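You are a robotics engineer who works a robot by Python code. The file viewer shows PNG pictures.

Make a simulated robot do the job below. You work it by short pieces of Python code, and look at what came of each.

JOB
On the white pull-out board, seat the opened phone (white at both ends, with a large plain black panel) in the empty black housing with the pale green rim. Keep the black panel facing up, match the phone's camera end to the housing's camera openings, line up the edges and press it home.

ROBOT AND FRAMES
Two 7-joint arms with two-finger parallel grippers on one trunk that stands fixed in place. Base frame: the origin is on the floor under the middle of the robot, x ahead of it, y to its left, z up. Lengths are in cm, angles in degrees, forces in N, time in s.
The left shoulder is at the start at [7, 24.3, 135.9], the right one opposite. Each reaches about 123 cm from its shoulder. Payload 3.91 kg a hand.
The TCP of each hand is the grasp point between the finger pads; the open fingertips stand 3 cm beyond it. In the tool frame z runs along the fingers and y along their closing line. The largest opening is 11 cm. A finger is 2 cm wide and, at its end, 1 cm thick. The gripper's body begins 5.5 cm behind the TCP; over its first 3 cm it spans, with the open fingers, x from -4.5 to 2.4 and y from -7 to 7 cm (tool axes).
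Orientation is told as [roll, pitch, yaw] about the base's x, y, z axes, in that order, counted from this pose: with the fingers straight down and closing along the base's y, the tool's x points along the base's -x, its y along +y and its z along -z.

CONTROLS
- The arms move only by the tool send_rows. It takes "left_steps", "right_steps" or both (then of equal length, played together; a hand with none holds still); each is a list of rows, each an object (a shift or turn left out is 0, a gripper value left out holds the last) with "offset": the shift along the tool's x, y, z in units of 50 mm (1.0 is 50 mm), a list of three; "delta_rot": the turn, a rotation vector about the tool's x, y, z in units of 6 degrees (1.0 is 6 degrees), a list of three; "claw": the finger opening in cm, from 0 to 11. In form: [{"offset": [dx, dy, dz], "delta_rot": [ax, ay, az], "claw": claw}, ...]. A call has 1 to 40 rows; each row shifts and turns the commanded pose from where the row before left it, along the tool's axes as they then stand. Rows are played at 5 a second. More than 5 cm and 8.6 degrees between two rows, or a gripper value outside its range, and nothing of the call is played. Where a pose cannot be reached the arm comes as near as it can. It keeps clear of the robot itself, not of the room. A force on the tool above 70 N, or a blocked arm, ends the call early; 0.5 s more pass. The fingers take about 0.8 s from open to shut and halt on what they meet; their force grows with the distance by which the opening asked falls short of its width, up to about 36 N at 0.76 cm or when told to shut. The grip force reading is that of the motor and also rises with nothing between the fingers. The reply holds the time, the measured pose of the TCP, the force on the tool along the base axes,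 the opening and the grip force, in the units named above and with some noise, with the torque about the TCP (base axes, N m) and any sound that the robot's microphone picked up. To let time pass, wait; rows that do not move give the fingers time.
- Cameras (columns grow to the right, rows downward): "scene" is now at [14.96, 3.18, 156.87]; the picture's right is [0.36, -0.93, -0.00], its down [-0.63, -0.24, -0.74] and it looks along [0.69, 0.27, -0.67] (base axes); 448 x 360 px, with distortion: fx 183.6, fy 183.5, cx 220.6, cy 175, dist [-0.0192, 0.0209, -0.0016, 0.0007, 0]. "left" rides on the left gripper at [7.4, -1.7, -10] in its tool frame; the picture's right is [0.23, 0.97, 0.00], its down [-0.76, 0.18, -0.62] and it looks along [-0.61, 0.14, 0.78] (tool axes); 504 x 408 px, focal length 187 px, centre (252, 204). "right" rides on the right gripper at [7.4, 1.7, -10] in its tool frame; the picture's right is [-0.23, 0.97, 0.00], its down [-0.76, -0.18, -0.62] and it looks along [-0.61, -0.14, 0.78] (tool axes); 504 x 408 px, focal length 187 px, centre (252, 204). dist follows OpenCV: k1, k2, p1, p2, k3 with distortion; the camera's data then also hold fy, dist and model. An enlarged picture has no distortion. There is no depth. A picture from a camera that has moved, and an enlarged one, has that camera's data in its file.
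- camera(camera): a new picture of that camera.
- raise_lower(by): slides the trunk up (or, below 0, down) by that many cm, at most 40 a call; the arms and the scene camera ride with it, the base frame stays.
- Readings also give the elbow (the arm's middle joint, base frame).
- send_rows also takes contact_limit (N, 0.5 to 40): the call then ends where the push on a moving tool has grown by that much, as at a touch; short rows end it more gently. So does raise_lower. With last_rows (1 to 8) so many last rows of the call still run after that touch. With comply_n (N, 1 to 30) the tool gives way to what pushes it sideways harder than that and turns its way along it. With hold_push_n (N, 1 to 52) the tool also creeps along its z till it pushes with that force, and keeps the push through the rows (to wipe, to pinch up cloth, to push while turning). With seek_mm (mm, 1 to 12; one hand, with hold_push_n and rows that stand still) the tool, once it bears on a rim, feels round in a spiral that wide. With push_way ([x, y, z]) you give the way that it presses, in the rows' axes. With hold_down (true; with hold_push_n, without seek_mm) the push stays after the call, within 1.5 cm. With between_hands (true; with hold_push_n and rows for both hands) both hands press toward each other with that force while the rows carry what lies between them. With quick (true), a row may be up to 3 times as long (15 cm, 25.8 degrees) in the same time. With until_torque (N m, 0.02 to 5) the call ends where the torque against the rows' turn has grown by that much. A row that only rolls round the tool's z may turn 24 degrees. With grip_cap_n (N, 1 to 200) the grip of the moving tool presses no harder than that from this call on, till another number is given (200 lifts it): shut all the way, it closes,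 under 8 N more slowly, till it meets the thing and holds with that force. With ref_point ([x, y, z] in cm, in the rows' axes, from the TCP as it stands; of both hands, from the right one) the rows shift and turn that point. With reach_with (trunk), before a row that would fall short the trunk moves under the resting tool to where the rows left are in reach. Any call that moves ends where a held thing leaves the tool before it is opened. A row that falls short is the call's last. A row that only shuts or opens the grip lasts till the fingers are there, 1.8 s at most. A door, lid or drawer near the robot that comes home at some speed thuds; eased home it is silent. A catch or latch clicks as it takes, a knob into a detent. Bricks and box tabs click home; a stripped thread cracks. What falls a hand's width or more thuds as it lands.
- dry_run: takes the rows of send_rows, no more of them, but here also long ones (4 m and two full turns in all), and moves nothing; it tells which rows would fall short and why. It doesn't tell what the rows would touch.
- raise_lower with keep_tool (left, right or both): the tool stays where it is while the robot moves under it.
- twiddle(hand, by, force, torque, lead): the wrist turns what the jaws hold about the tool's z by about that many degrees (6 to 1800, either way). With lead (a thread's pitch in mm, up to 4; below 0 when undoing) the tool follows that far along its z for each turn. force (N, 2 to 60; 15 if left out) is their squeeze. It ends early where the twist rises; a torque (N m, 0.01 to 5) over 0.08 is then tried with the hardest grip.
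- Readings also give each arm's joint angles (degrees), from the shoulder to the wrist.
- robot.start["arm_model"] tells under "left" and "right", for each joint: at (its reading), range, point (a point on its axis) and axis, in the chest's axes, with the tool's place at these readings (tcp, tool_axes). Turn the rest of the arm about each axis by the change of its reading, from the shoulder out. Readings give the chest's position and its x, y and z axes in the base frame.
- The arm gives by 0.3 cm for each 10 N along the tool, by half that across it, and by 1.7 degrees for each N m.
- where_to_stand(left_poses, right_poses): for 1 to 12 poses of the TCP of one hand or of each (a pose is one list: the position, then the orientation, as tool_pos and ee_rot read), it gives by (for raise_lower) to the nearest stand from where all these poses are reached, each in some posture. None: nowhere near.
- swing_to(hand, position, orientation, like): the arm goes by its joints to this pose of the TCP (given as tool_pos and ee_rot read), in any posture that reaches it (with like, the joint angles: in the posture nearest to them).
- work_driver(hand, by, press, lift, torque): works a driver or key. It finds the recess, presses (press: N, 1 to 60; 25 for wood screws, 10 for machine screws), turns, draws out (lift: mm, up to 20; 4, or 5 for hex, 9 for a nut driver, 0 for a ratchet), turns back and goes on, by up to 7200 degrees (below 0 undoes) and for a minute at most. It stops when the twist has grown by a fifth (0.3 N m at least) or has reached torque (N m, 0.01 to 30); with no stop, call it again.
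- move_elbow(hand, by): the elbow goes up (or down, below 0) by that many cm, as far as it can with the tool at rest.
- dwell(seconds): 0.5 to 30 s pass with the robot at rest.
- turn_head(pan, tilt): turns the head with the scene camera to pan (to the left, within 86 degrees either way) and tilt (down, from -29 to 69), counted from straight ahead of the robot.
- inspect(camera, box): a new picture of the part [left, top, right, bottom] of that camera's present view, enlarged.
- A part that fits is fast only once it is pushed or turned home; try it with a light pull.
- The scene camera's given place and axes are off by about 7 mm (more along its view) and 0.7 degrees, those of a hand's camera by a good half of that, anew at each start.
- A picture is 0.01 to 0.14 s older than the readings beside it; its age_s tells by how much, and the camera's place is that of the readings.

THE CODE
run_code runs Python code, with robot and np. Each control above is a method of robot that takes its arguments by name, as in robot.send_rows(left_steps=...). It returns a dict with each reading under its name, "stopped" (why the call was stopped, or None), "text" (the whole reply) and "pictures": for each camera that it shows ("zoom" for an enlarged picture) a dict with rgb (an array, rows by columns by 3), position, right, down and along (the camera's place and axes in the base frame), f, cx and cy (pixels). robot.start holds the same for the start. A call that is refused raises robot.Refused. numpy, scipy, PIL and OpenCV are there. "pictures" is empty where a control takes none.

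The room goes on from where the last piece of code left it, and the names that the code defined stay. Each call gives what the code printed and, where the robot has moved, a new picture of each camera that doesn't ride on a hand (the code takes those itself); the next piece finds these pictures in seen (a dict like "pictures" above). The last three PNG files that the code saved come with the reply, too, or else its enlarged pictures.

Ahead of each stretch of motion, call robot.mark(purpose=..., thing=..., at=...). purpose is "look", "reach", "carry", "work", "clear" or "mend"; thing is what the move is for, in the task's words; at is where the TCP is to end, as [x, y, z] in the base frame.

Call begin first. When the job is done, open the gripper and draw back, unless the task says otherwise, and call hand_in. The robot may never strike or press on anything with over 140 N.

Request:
begin()

```text
The code runs in /workdir/runs/start0.
clock: 0.0
left_tool_pos: [80.38, 37.21, 88.14]
left_ee_rot: [0.1, 0.2, 0.0]
left_contact_force: [-0.1, 0.2, 0.6]
left_torque: [-0.02, 0.02, 0.02]
left_finger_gap: 10.98
left_grip_force: 0.1
left_joint angles: [25.3, 11.6, 1.7, 90.3, 10.8, -115.4, -1.7]
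left_elbow: [33.1, 35.07, 89.44]
right_tool_pos: [83.8, -16.46, 95.92]
right_ee_rot: [-0.1, 0.1, 0.1]
right_contact_force: [-0.1, -0.3, 0.1]
right_torque: [-0.02, 0.0, 0.02]
right_finger_gap: 10.98
right_grip_force: 0.0
right_joint angles: [60.6, 35.0, -68.4, 90.2, 65.8, -93.1, 49.9]
right_elbow: [48.11, -52.39, 114.21]
trunk travel left (down, up): [-80.4, 13.6]
chest position: [1.37, -0.11, 135.79]
chest axes: [[1.0, -0.0002, -0.0099], [0.0002, 1.0, 0.0003], [0.0099, -0.0003, 1.0]]
head pan, tilt: [21.0, 41.6]
at 0 s; pictures: scene
```

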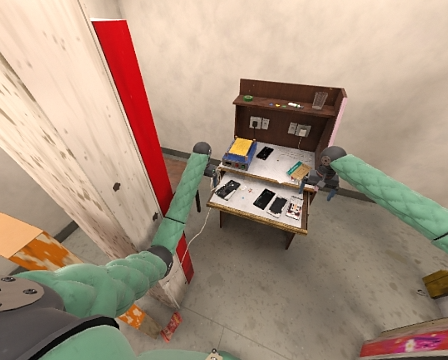

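```python
from PIL import Image
import json
print({k:(v if k not in('pictures',) else list(v)) for k,v in robot.start.items()})
r=robot.inspect(camera="scene", box=[205,130,325,240])
z=r['pictures']['zoom']; print({k:(v if k!='rgb' else v.shape) for k,v in z.items()})
Image.fromarray(z['rgb']).save('a.png')
for c in ['left','right']:
    r=robot.camera(camera=c); p=r['pictures'][c]
    Image.fromarray(p['rgb']).resize((1008,816)).save(c+'.png')
    print({k:(v if k!='rgb' else v.shape) for k,v in p.items()})
```

```text
{'stopped': None, 'text': 'clock: 0.0\nleft_tool_pos: [80.38, 37.21, 88.14]\nleft_ee_rot: [0.1, 0.2, 0.0]\nleft_contact_force: [-0.1, 0.2, 0.6]\nleft_torque: [-0.02, 0.02, 0.02]\nleft_finger_gap: 10.98\nleft_grip_force: 0.1\nleft_joint angles: [25.3, 11.6, 1.7, 90.3, 10.8, -115.4, -1.7]\nleft_elbow: [33.1, 35.07, 89.44]\nright_tool_pos: [83.8, -16.46, 95.92]\nright_ee_rot: [-0.1, 0.1, 0.1]\nright_contact_force: [-0.1, -0.3, 0.1]\nright_torque: [-0.02, 0.0, 0.02]\nright_finger_gap: 10.98\nright_grip_force: 0.0\nright_joint angles: [60.6, 35.0, -68.4, 90.2, 65.8, -93.1, 49.9]\nright_elbow: [48.11, -52.39, 114.21]\ntrunk travel left (down, up): [-80.4, 13.6]\nchest position: [1.37, -0.11, 135.79]\nchest axes: [[1.0, -0.0002, -0.0099], [0.0002, 1.0, 0.0003], [0.0099, -0.0003, 1.0]]\nhead pan, tilt: [21.0, 41.6]', 'clock': 0.0, 'left_tool_pos': [80.38, 37.21, 88.14], 'left_ee_rot': [0.1, 0.2, 0.0], 'left_contact_force': [-0.1, 0.2, 0.6], 'left_torque': [-0.02, 0.02, 0.02], 'left_finger_gap': 10.98, 'left_grip_force': 0.1, 'left_joint angles': [25.3, 11.6, 1.7, 90.3, 10.8, -115.4, -1.7], 'left_elbow': [33.1, 35.07, 89.44], 'right_tool_pos': [83.8, -16.46, 95.92], 'right_ee_rot': [-0.1, 0.1, 0.1], 'right_contact_force': [-0.1, -0.3, 0.1], 'right_torque': [-0.02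, 0.0, 0.02], 'right_finger_gap': 10.98, 'right_grip_force': 0.0, 'right_joint angles': [60.6, 35.0, -68.4, 90.2, 65.8, -93.1, 49.9], 'right_elbow': [48.11, -52.39, 114.21], 'trunk travel left (down, up)': [-80.4, 13.6], 'chest position': [1.37, -0.11, 135.79], 'chest axes': [[1.0, -0.0002, -0.0099], [0.0002, 1.0, 0.0003], [0.0099, -0.0003, 1.0]], 'head pan, tilt': [21.0, 41.6], 'pictures': ['scene', 'right', 'left'], 'arm_model': {'left': {'at': [25.26, 11.56, 1.67, 90.33, 10.79, -115.43, -1.73], 'range': [[-66.0, 170.0], [-23.0, 147.0], [-147.0, 147.0], [2.0, 144.0], [-164.0, 164.0], [-115.0, 115.0], [-172.0, 172.0]], 'point': [[5.65, 15.62, 0.13], [5.65, 24.29, 0.13], [12.58, 27.54, -14.18], [32.07, 35.22, -45.93], [47.96, 36.41, -42.07], [78.33, 37.34, -26.94], [78.43, 37.34, -32.44]], 'axis': [[0.0, -1.0, 0.0003], [0.9001, 0.0001, 0.4357], [-0.4269, -0.2002, 0.8819], [0.1135, -0.9793, -0.1674], [-0.8947, -0.0275, -0.4458], [0.0307, -0.9995, 0.0002], [-0.0182, -0.0003, 0.9998]], 'slides': [False, False, False, False, False, False, False], 'tcp': [78.68, 37.35, -45.94], 'tool_axes': [[-0.9998, -0.0004, -0.0182], [-0.0004, 1.0, 0.0003], [0.0182, 0.0003, -0.9998]]}, 'right': {'at': [60.58, 35.01, -68.42, 90.22, 65.83, -93.1, 49.89], 'range': [[-66.0, 170.0], [-23.0, 147.0], [-147.0, 147.0], [2.0, 144.0], [-164.0, 164.0], [-115.0, 115.0], [-172.0, 172.0]], 'point': [[5.65, -15.55, 0.14], [5.65, -24.21, 0.14], [17.29, -33.52, -6.27], [46.84, -52.42, -20.99], [59.76, -42.34, -21.4], [81.56, -16.41, -19.16], [81.66, -16.41, -24.66]], 'axis': [[0.0, -1.0, 0.0003], [-0.4825, -0.0002, -0.8759], [0.7173, -0.5739, -0.3951], [0.2639, -0.301, 0.9164], [0.642, 0.7639, 0.066], [0.7648, -0.6441, 0.0151], [0.0192, -0.0006, -0.9998]], 'slides': [False, False, False, False, False, False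, False], 'tcp': [81.92, -16.42, -38.15], 'tool_axes': [[-0.9998, -0.0002, -0.0192], [-0.0002, 1.0, -0.0006], [0.0192, -0.0006, -0.9998]]}}}
{'position': array([ 14.96,   3.18, 156.87]), 'right': array([ 0.3578, -0.9338, -0.0038]), 'down': array([-0.6275, -0.2374, -0.7415]), 'along': array([ 0.6915,  0.2677, -0.6709]), 'f': 595.5, 'cx': 79.3, 'cy': 146.0, 'age_s': 0.13, 'rgb': (358, 448, 3)}
{'position': array([73.03, 35.57, 98.25]), 'right': array([-0.2273,  0.9738,  0.0017]), 'down': array([0.7622, 0.1768, 0.6227]), 'along': array([ 0.6061,  0.1429, -0.7824]), 'f': 186.8, 'cx': 252.0, 'cy': 204.0, 'age_s': 0.128, 'rgb': (408, 504, 3)}
{'position': array([ 76.57, -14.62, 105.94]), 'right': array([2.270e-01, 9.738e-01, 9.000e-04]), 'down': array([ 0.7622, -0.1783,  0.6223]), 'along': array([ 0.6062, -0.1406, -0.7827]), 'f': 186.8, 'cx': 252.0, 'cy': 204.0, 'age_s': 0.131, 'rgb': (408, 504, 3)}
at 0 s; pictures: a.png, left.png, right.png
```

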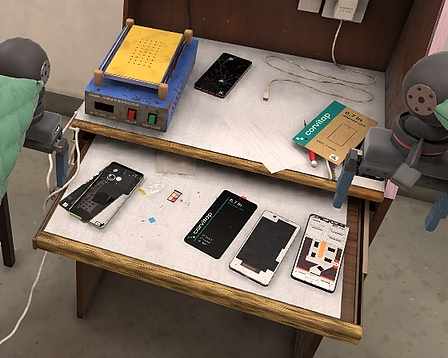

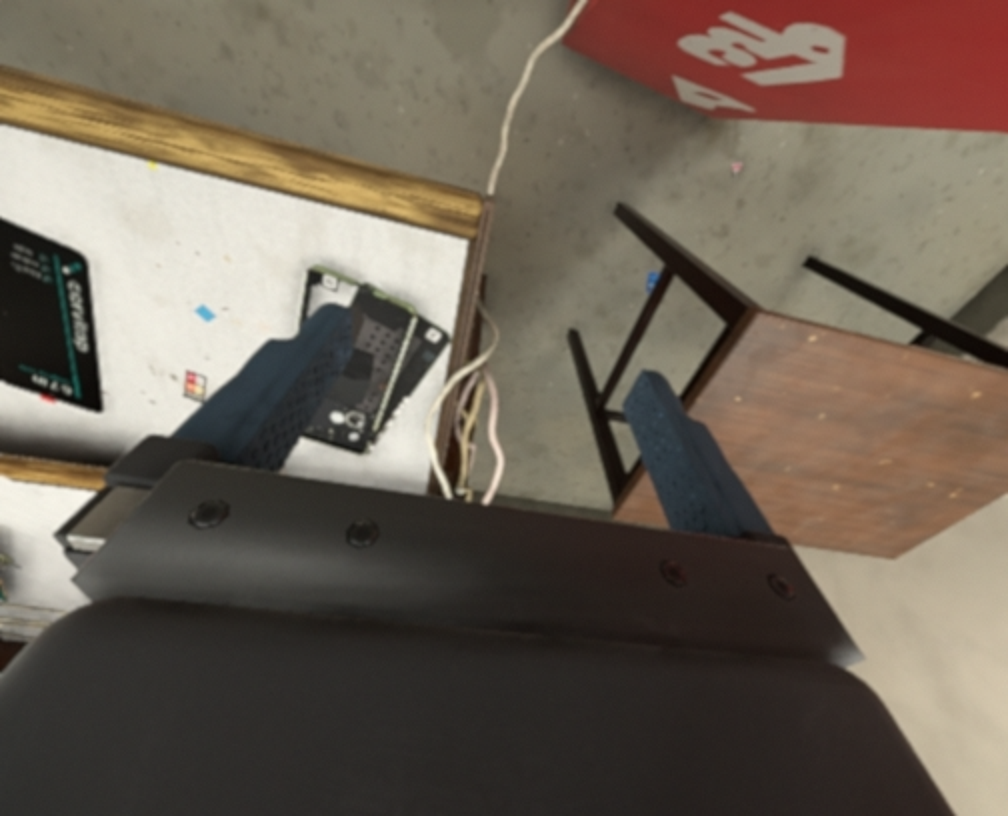

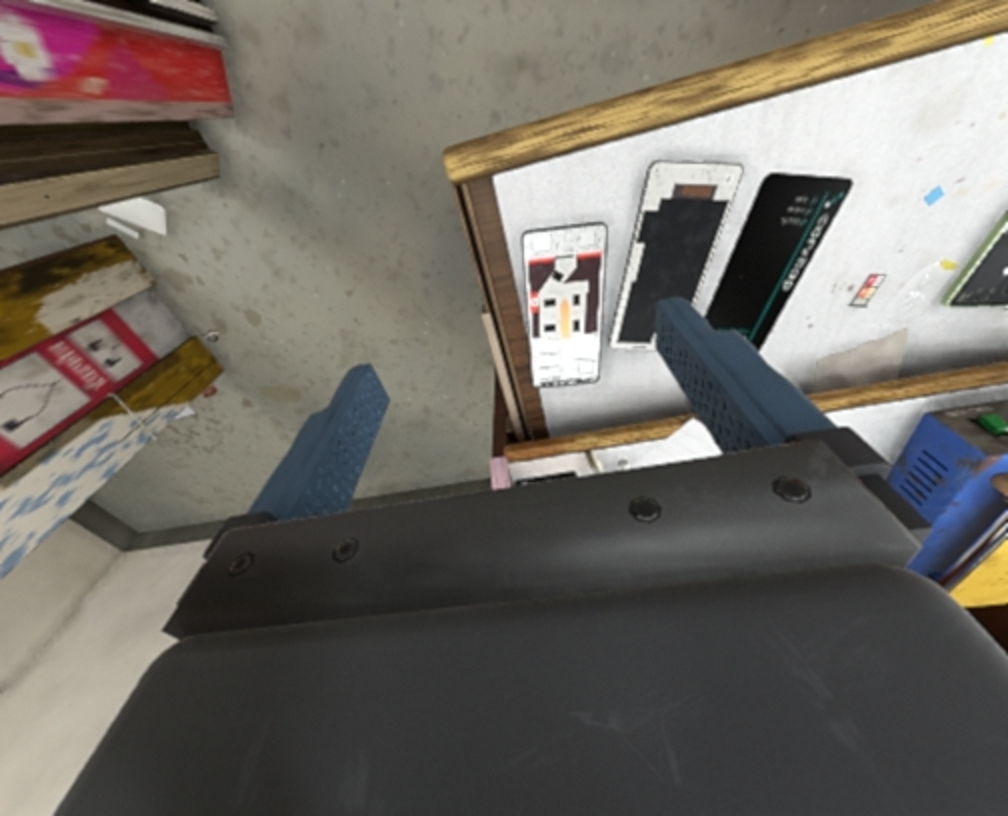

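```python
def zoom(cam,box,name,scale=2):
    r=robot.inspect(camera=cam, box=box)
    z=r['pictures']['zoom']
    im=Image.fromarray(z['rgb']); im=im.resize((im.width*scale,im.height*scale),Image.BICUBIC); im.save(name)
    print(name,{k:(v if k!='rgb' else v.shape) for k,v in z.items()})
    return z
zh=zoom('scene',[210,172,250,204],'a.png')
zp=zoom('scene',[258,190,298,222],'b.png')
zl=zoom('left',[135,120,255,240],'c.png')
```

```text
a.png {'position': array([ 14.96,   3.18, 156.87]), 'right': array([ 0.3578, -0.9338, -0.0038]), 'down': array([-0.6275, -0.2374, -0.7415]), 'along': array([ 0.6915,  0.2677, -0.6709]), 'f': 2049.4, 'cx': 118.7, 'cy': 33.4, 'age_s': 0.13, 'rgb': (358, 448, 3)}
b.png {'position': array([ 14.96,   3.18, 156.87]), 'right': array([ 0.3578, -0.9338, -0.0038]), 'down': array([-0.6275, -0.2374, -0.7415]), 'along': array([ 0.6915,  0.2677, -0.6709]), 'f': 2038.8, 'cx': -415.1, 'cy': -166.8, 'age_s': 0.13, 'rgb': (358, 448, 3)}
c.png {'position': array([73.03, 35.57, 98.25]), 'right': array([-0.2273,  0.9738,  0.0017]), 'down': array([0.7622, 0.1768, 0.6227]), 'along': array([ 0.6061,  0.1429, -0.7824]), 'f': 635.0, 'cx': 445.8, 'cy': 285.6, 'age_s': 0.128, 'rgb': (408, 504, 3)}
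at 0 s; pictures: a.png, b.png, c.png
```

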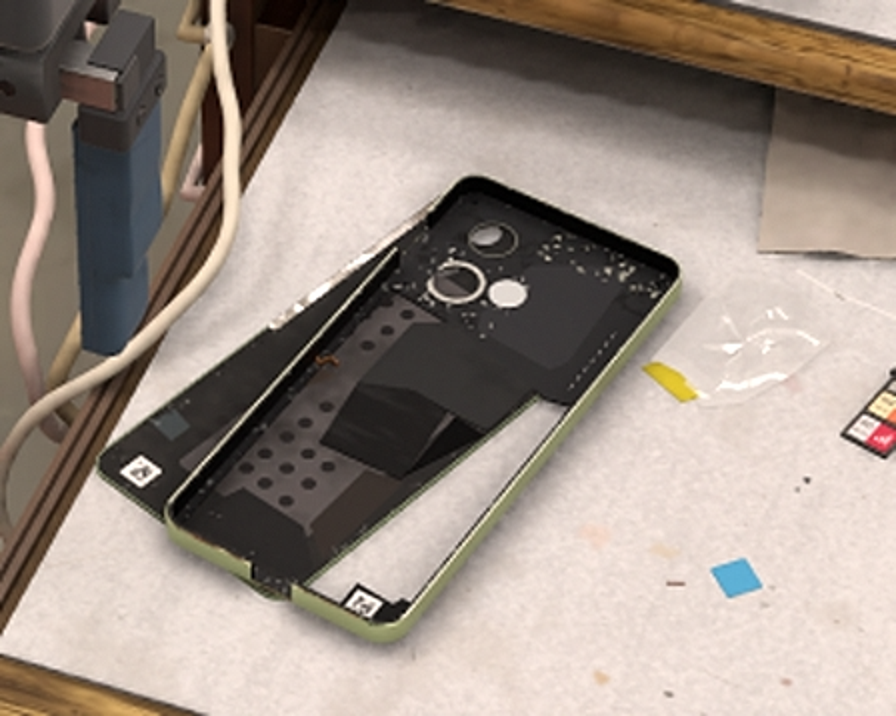

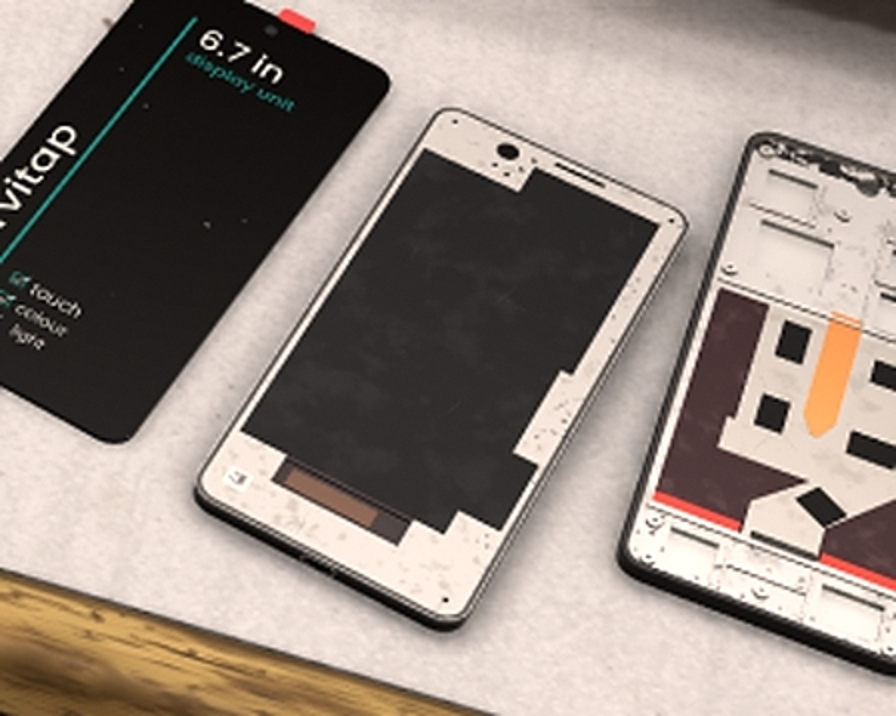

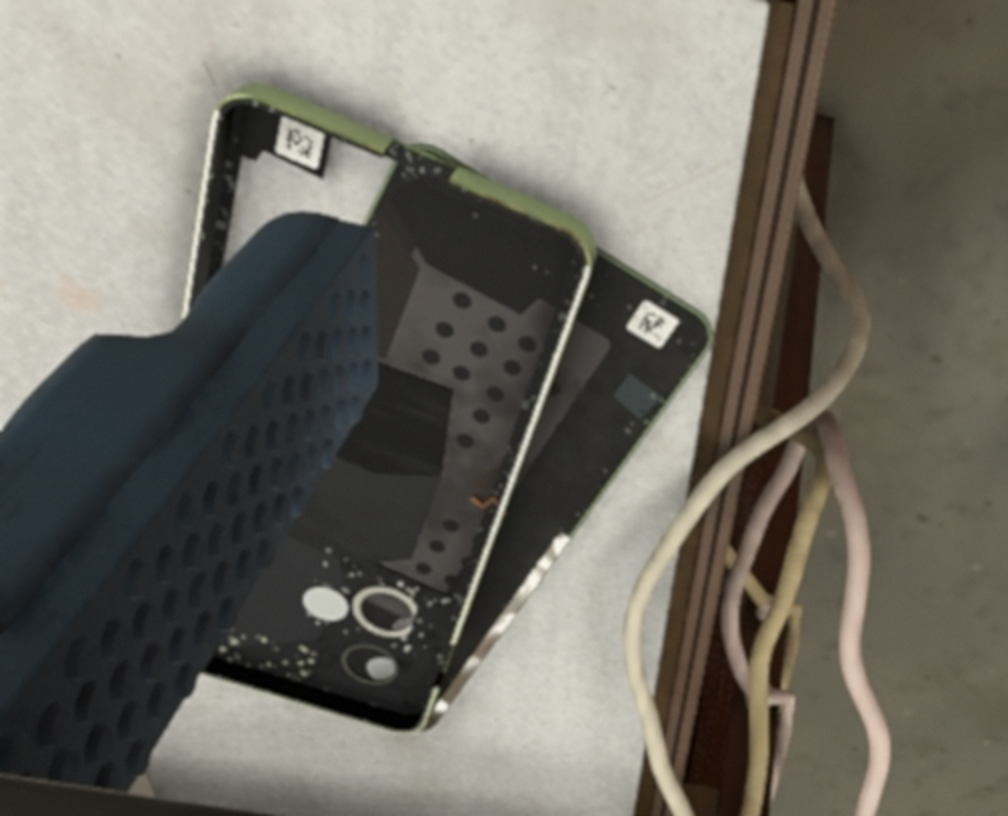

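```python
import cv2, pickle
from scipy.spatial.transform import Rotation as Rot
from scipy.optimize import least_squares
def mosaic(cam,box,S=6):
    # returns a virtual pinhole picture at S times the resolution covering box
    W,H=(448,360) if cam=='scene' else (504,408)
    f0,cx0,cy0=(183.6,220.6,175) if cam=='scene' else (186.8,252,204)
    tw,th=W/S,H/S
    tw=int(round(tw)); th=int(round(th))
    l,t,rr,b=box
    F=f0*S; CX=(cx0-l)*S; CY=(cy0-t)*S
    ow,oh=int((rr-l)*S),int((b-t)*S)
    acc=np.zeros((oh,ow,3)); wt=np.zeros((oh,ow,1))
    nx=max(1,int(np.ceil((rr-l-tw)/(tw-6)))+1); ny=max(1,int(np.ceil((b-t-th)/(th-6)))+1)
    P=[];
    for x in np.linspace(l,max(l,rr-tw),nx):
        for y in np.linspace(t,max(t,b-th),ny):
            x0=int(min(round(x),W-tw)); y0=int(min(round(y),H-th))
            r=robot.inspect(camera=cam,box=[x0,y0,x0+tw,y0+th]); z=r['pictures']['zoom']
            s=F/z['f']
            # pixel centres: assume cx is counted in continuous coordinates (pixel i covers i..i+1)
            M=np.array([[s,0,CX-s*z['cx']+0.5*s-0.5],[0,s,CY-s*z['cy']+0.5*s-0.5]])
            h,w=z['rgb'].shape[:2]
            yy,xx=np.mgrid[0:h,0:w]; m=np.minimum(np.minimum(xx,w-1-xx),np.minimum(yy,h-1-yy)).clip(0,20).astype(np.float32)/20+1e-3
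            acc+=cv2.warpAffine(z['rgb'].astype(np.float32)*m[...,None],M,(ow,oh),flags=cv2.INTER_LINEAR)
            wt+=cv2.warpAffine(m,M,(ow,oh),flags=cv2.INTER_LINEAR)[...,None]
            P.append(np.r_[z['position'],z['right'],z['down'],z['along']])
    P=np.array(P); Pm=P.mean(0)
    R=np.array([Pm[3:6],Pm[6:9],Pm[9:12]]).T
    u,_,vt=np.linalg.svd(R); R=u@vt
    return dict(rgb=(acc/np.maximum(wt,1e-6)).clip(0,255).astype(np.uint8),position=Pm[:3],R=R,f=F,cx=CX,cy=CY,cam=cam,box=box,sd=P.std(0),last=r)
def ray(p,u,v):
    d=p['R']@np.array([(u-p['cx'])/p['f'],(v-p['cy'])/p['f'],1]); return d/np.linalg.norm(d)
def hit(p,u,v,z):
    d=ray(p,u,v); return p['position']+d*(z-p['position'][2])/d[2]
def proj(p,X):
    c=(np.asarray(X)-p['position'])@p['R']; return np.stack([p['f']*c[...,0]/c[...,2]+p['cx'],p['f']*c[...,1]/c[...,2]+p['cy']],-1)
def tri(obs):
    A=np.zeros((3,3));b=np.zeros(3)
    for p,u,v in obs:
        d=ray(p,u,v); M=np.eye(3)-np.outer(d,d); A+=M;b+=M@p['position']
    X=np.linalg.solve(A,b)
    return X,[np.linalg.norm(np.cross(X-p['position'],ray(p,u,v))) for p,u,v in obs]
S0=mosaic('scene',[200,160,320,240])
L0=mosaic('left',[0,30,250,250])
R0=mosaic('right',[230,20,504,230])
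for n,p in [('a',S0),('b',L0),('c',R0)]:
    Image.fromarray(p['rgb']).save(n+'.png'); print(p['rgb'].shape,p['sd'].round(4))
print(R0['last'].keys()); print(R0['last']['text'])
```

```text
(480, 720, 3) [0. 0. 0. 0. 0. 0. 0. 0. 0. 0. 0. 0.]
(1320, 1500, 3) [0. 0. 0. 0. 0. 0. 0. 0. 0. 0. 0. 0.]
(1260, 1644, 3) [0. 0. 0. 0. 0. 0. 0. 0. 0. 0. 0. 0.]
dict_keys(['stopped', 'text', '6.00 times; it has an f, cx and cy of its own', 'pictures'])
6.00 times; it has an f, cx and cy of its own
at 0 s; pictures: a.png, b.png, c.png
```

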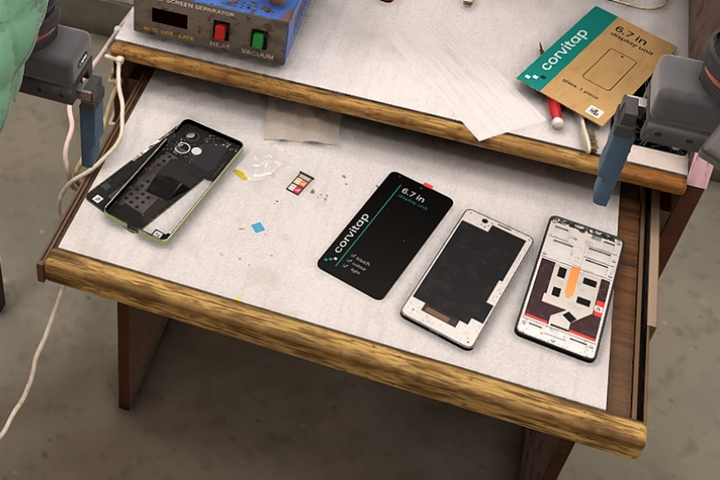

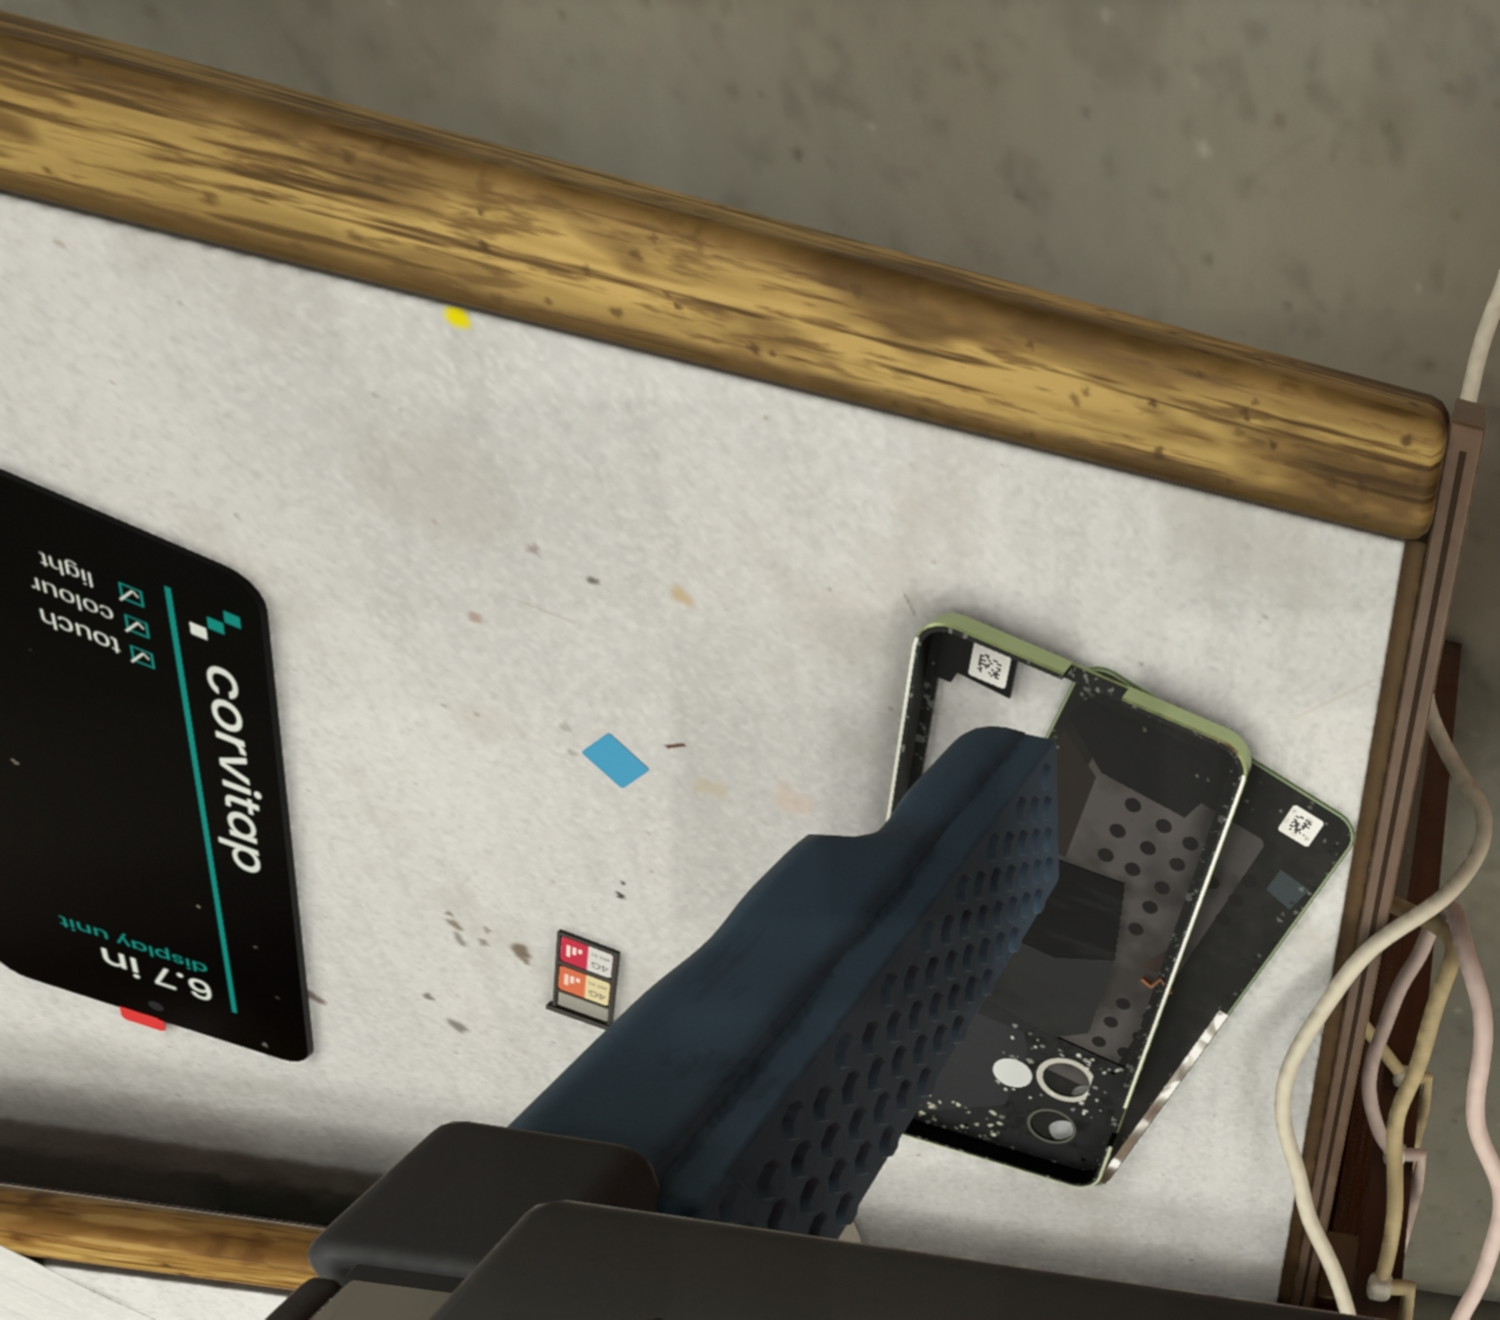

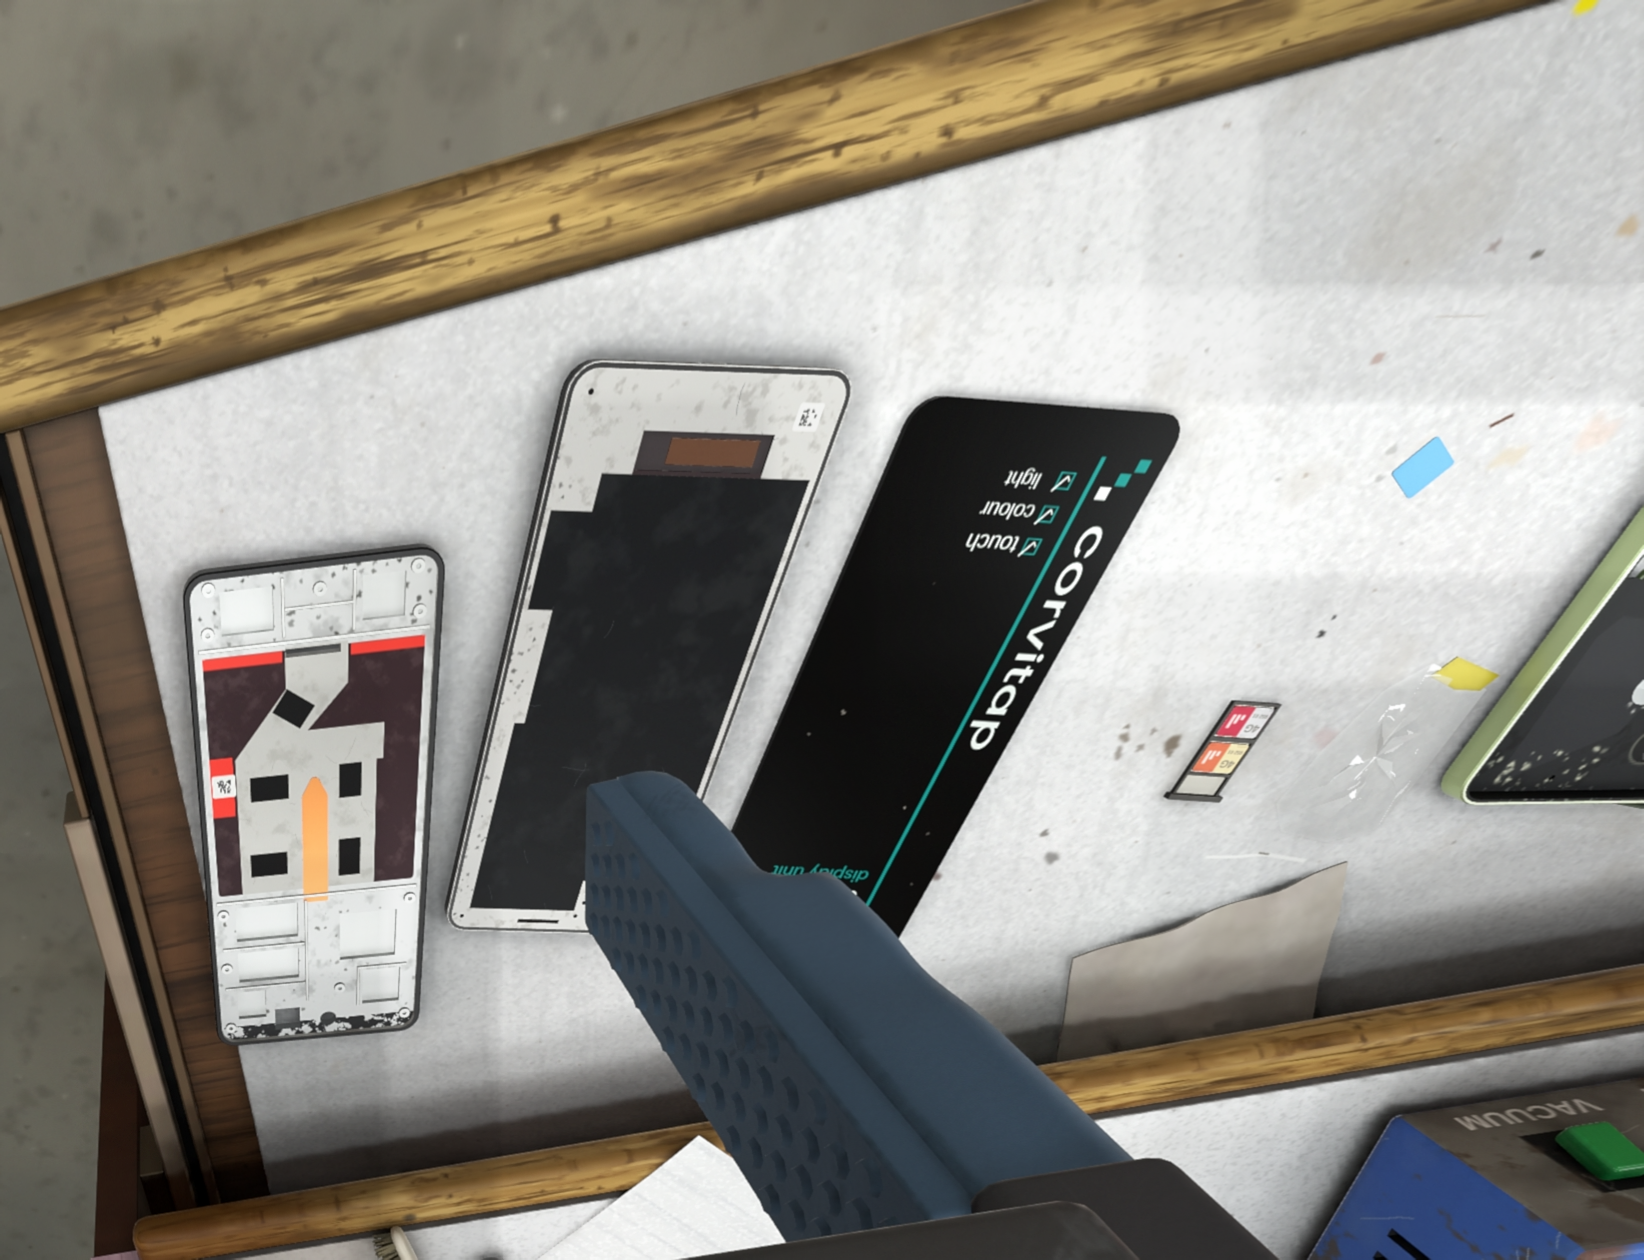

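```python
pts={'blue':[(S0,257.5,227.5),(L0,616,760.5),(R0,1423,467.5)],
'yel':[(S0,238,298.5),(L0,457,318),(R0,1585,5)],
'dash':[(L0,675.5,745.5),(R0,1501.5,420.5)],
'spot':[(L0,593,580.5),(R0,1537,255)],
'pink':[(L0,475,617.5),(R0,1378,358)],
'dot':[(L0,621,895.5),(R0,1321.5,634)],
'spot2':[(L0,458,1026),(R0,1051,858)],
'wsq':[(L0,199,631),(R0,1102.5,493.5),(S0,333,256)],
}
for k,o in pts.items():
    print(k,*[np.round(a,2) for a in tri(o)], tri([q for q in o if q[0] is not S0])[0].round(2))
def ortho(p,z,xr,yr,res=0.04):
    # picture up = +x, picture left = +y
    xs=np.arange(xr[1],xr[0],-res)-res/2; ys=np.arange(yr[1],yr[0],-res)-res/2
    X,Y=np.meshgrid(xs,ys,indexing='ij')
    uv=proj(p,np.stack([X,Y,np.full_like(X,z)],-1)).astype(np.float32)-0.5
    return cv2.remap(p['rgb'],uv[...,0],uv[...,1],cv2.INTER_CUBIC)
def grid(im,xr,yr,res,step=5):
    im=im.copy()
    for x in np.arange(np.ceil(xr[0]/step)*step,xr[1],step):
        r=int((xr[1]-x)/res); cv2.line(im,(0,r),(im.shape[1],r),(255,0,0),1); cv2.putText(im,f'{x:g}',(2,r-2),0,0.5,(255,0,0),1)
    for y in np.arange(np.ceil(yr[0]/step)*step,yr[1],step):
        c=int((yr[1]-y)/res); cv2.line(im,(c,0),(c,im.shape[0]),(255,0,0),1); cv2.putText(im,f'{y:g}',(c+2,12),0,0.5,(255,0,0),1)
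    return im
zb=np.mean([tri([q for q in o if q[0] is not S0])[0][2] for k,o in pts.items() if k!='wsq']); print(zb)
for n,p in [('a',S0),('b',L0),('c',R0)]:
    Image.fromarray(grid(ortho(p,zb+0.8,(65,105),(-22,42),0.05),(65,105),(-22,42),0.05)).save(n+'.png')
```

```text
blue [88.99 17.1  72.19] [0.94 0.47 0.52] [89.26 17.07 72.67]
yel [79.84 16.42 72.06] [0.92 0.48 0.57] [80.16 16.4  72.63]
dash [88.53 18.55 72.65] [0.05 0.05] [88.53 18.55 72.65]
spot [84.84 17.64 72.64] [0.06 0.06] [84.84 17.64 72.64]
pink [86.29 14.87 72.66] [0.06 0.06] [86.29 14.87 72.66]
dot [93.35 16.22 72.67] [0.05 0.05] [93.35 16.22 72.67]
spot2 [99.12 10.57 72.69] [0.07 0.07] [99.12 10.57 72.69]
wsq [87.68  9.02 72.45] [0.42 0.46 0.81] [87.92  8.94 72.87]
72.6591408060463
at 0 s; pictures: a.png, b.png, c.png
```

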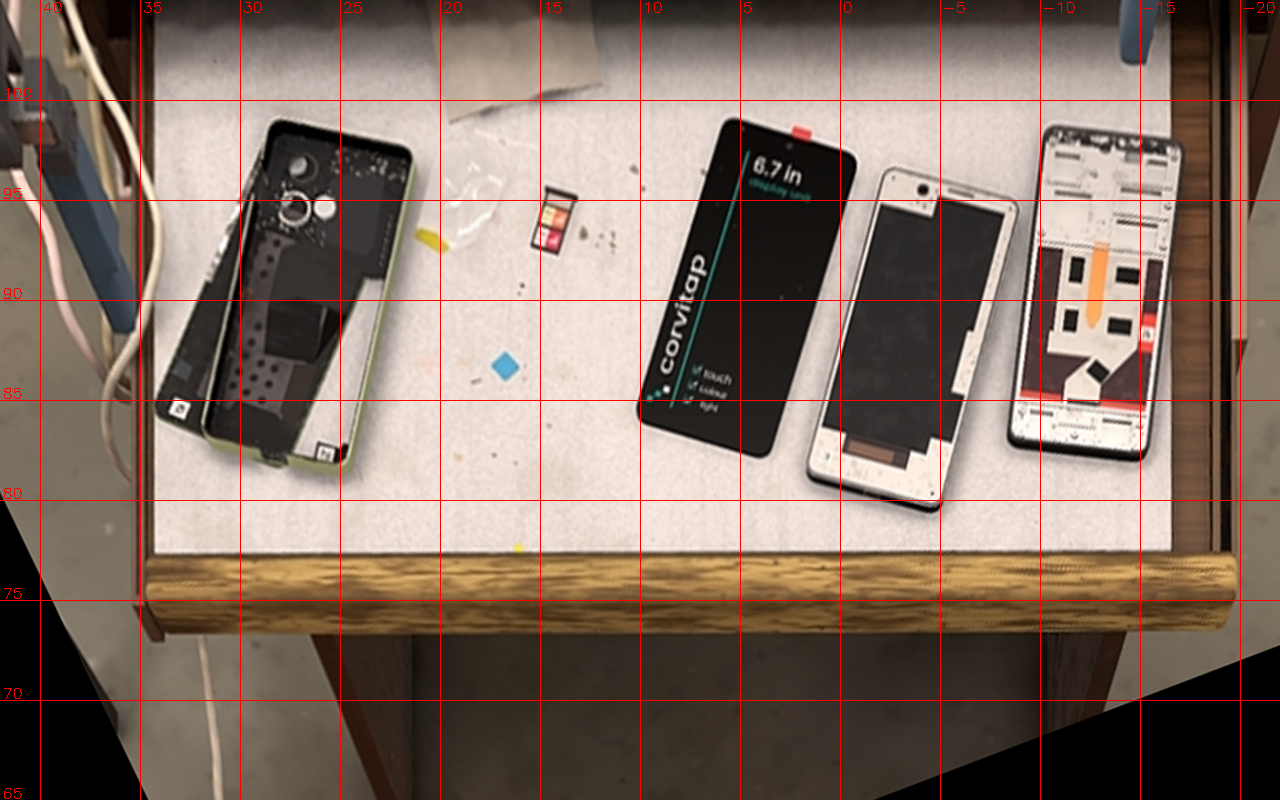

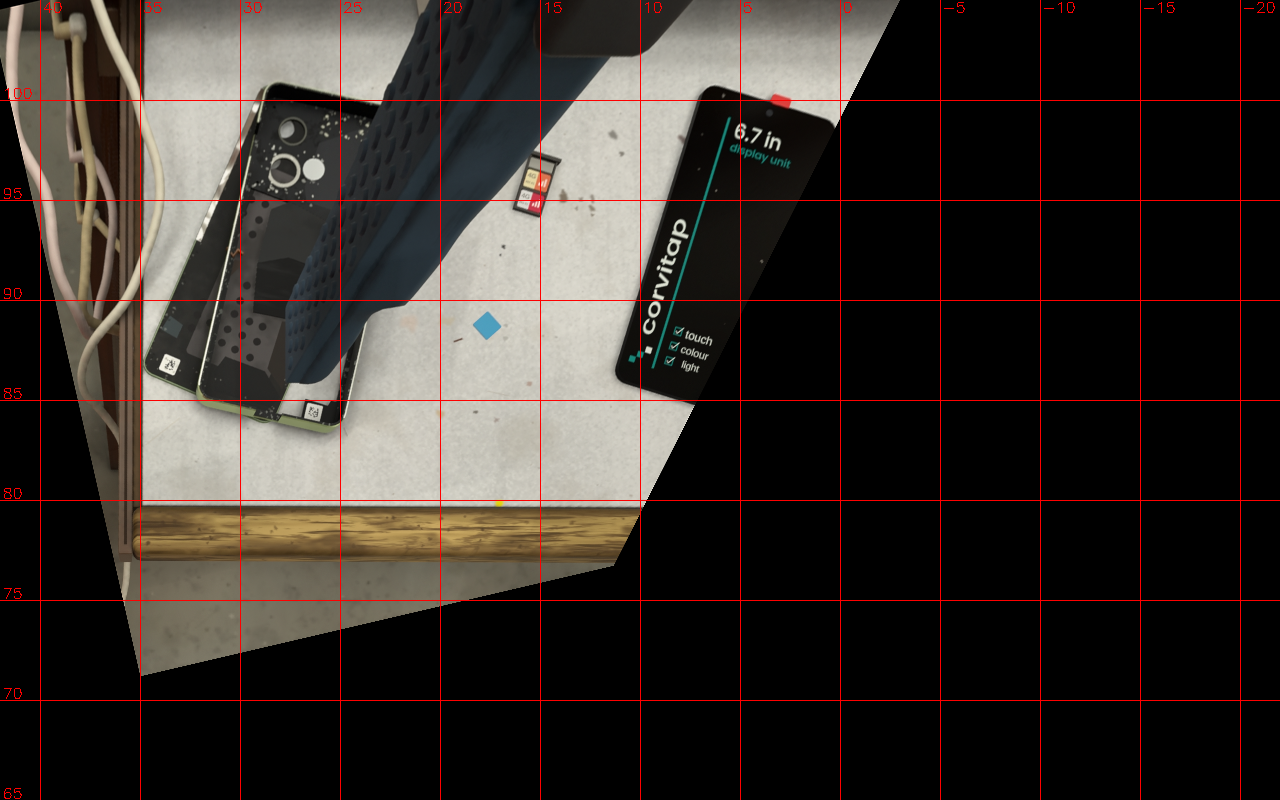

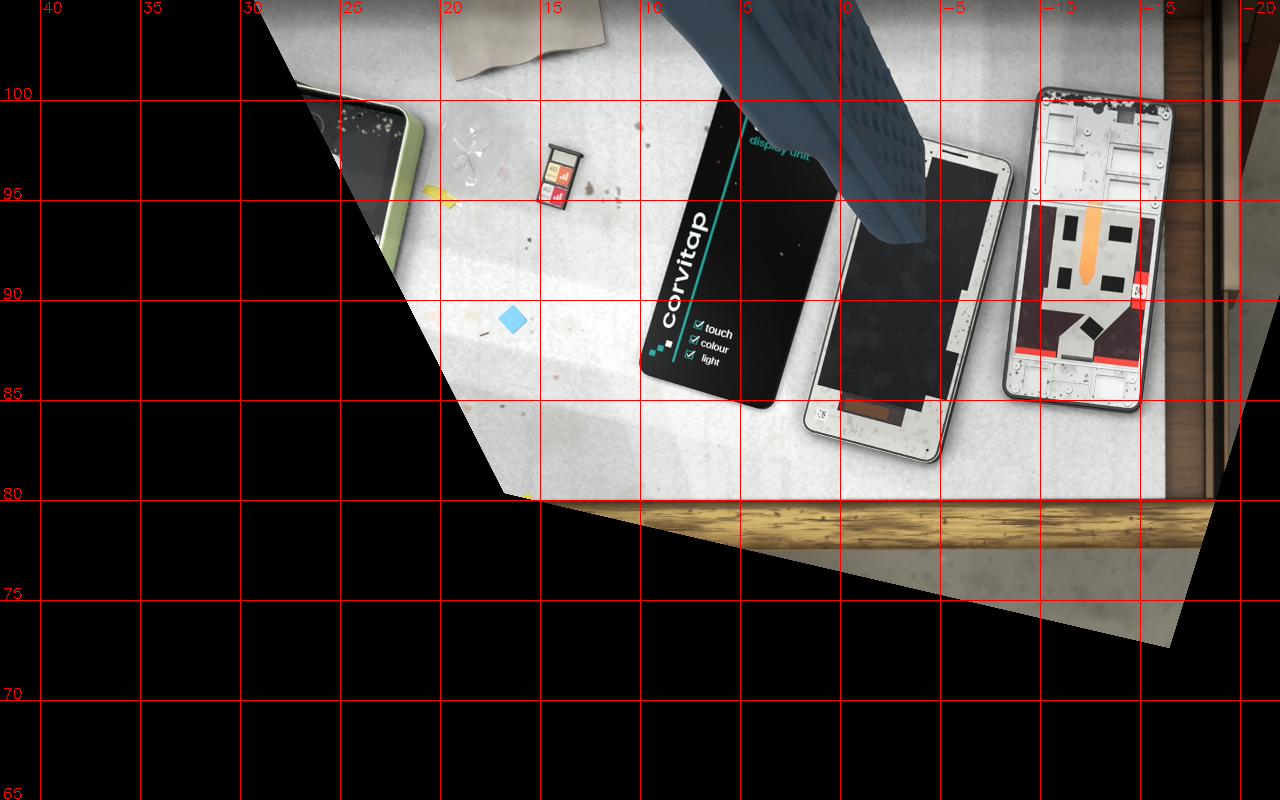

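```python
def crop(p,box,name,s=3,step=None):
    l,t,r,b=box
    im=cv2.resize(p['rgb'][t:b,l:r],None,fx=s,fy=s,interpolation=cv2.INTER_CUBIC)
    if step:
        for x in range((l//step+1)*step,r,step):
            cv2.line(im,((x-l)*s,0),((x-l)*s,10),(255,0,0),1); cv2.putText(im,str(x),((x-l)*s+2,20),0,0.4,(255,0,0),1)
        for y in range((t//step+1)*step,b,step):
            cv2.line(im,(0,(y-t)*s),(10,(y-t)*s),(255,0,0),1); cv2.putText(im,str(y),(12,(y-t)*s+4),0,0.4,(255,0,0),1)
    if name: Image.fromarray(im).save(name)
    return im
crop(S0,(380,190,640,380),'a.png',5)
crop(S0,(40,20,340,310),'b.png',4)
crop(R0,(420,330,880,960),'c.png',2)
```

```text
at 0 s; pictures: a.png, b.png, c.png
```

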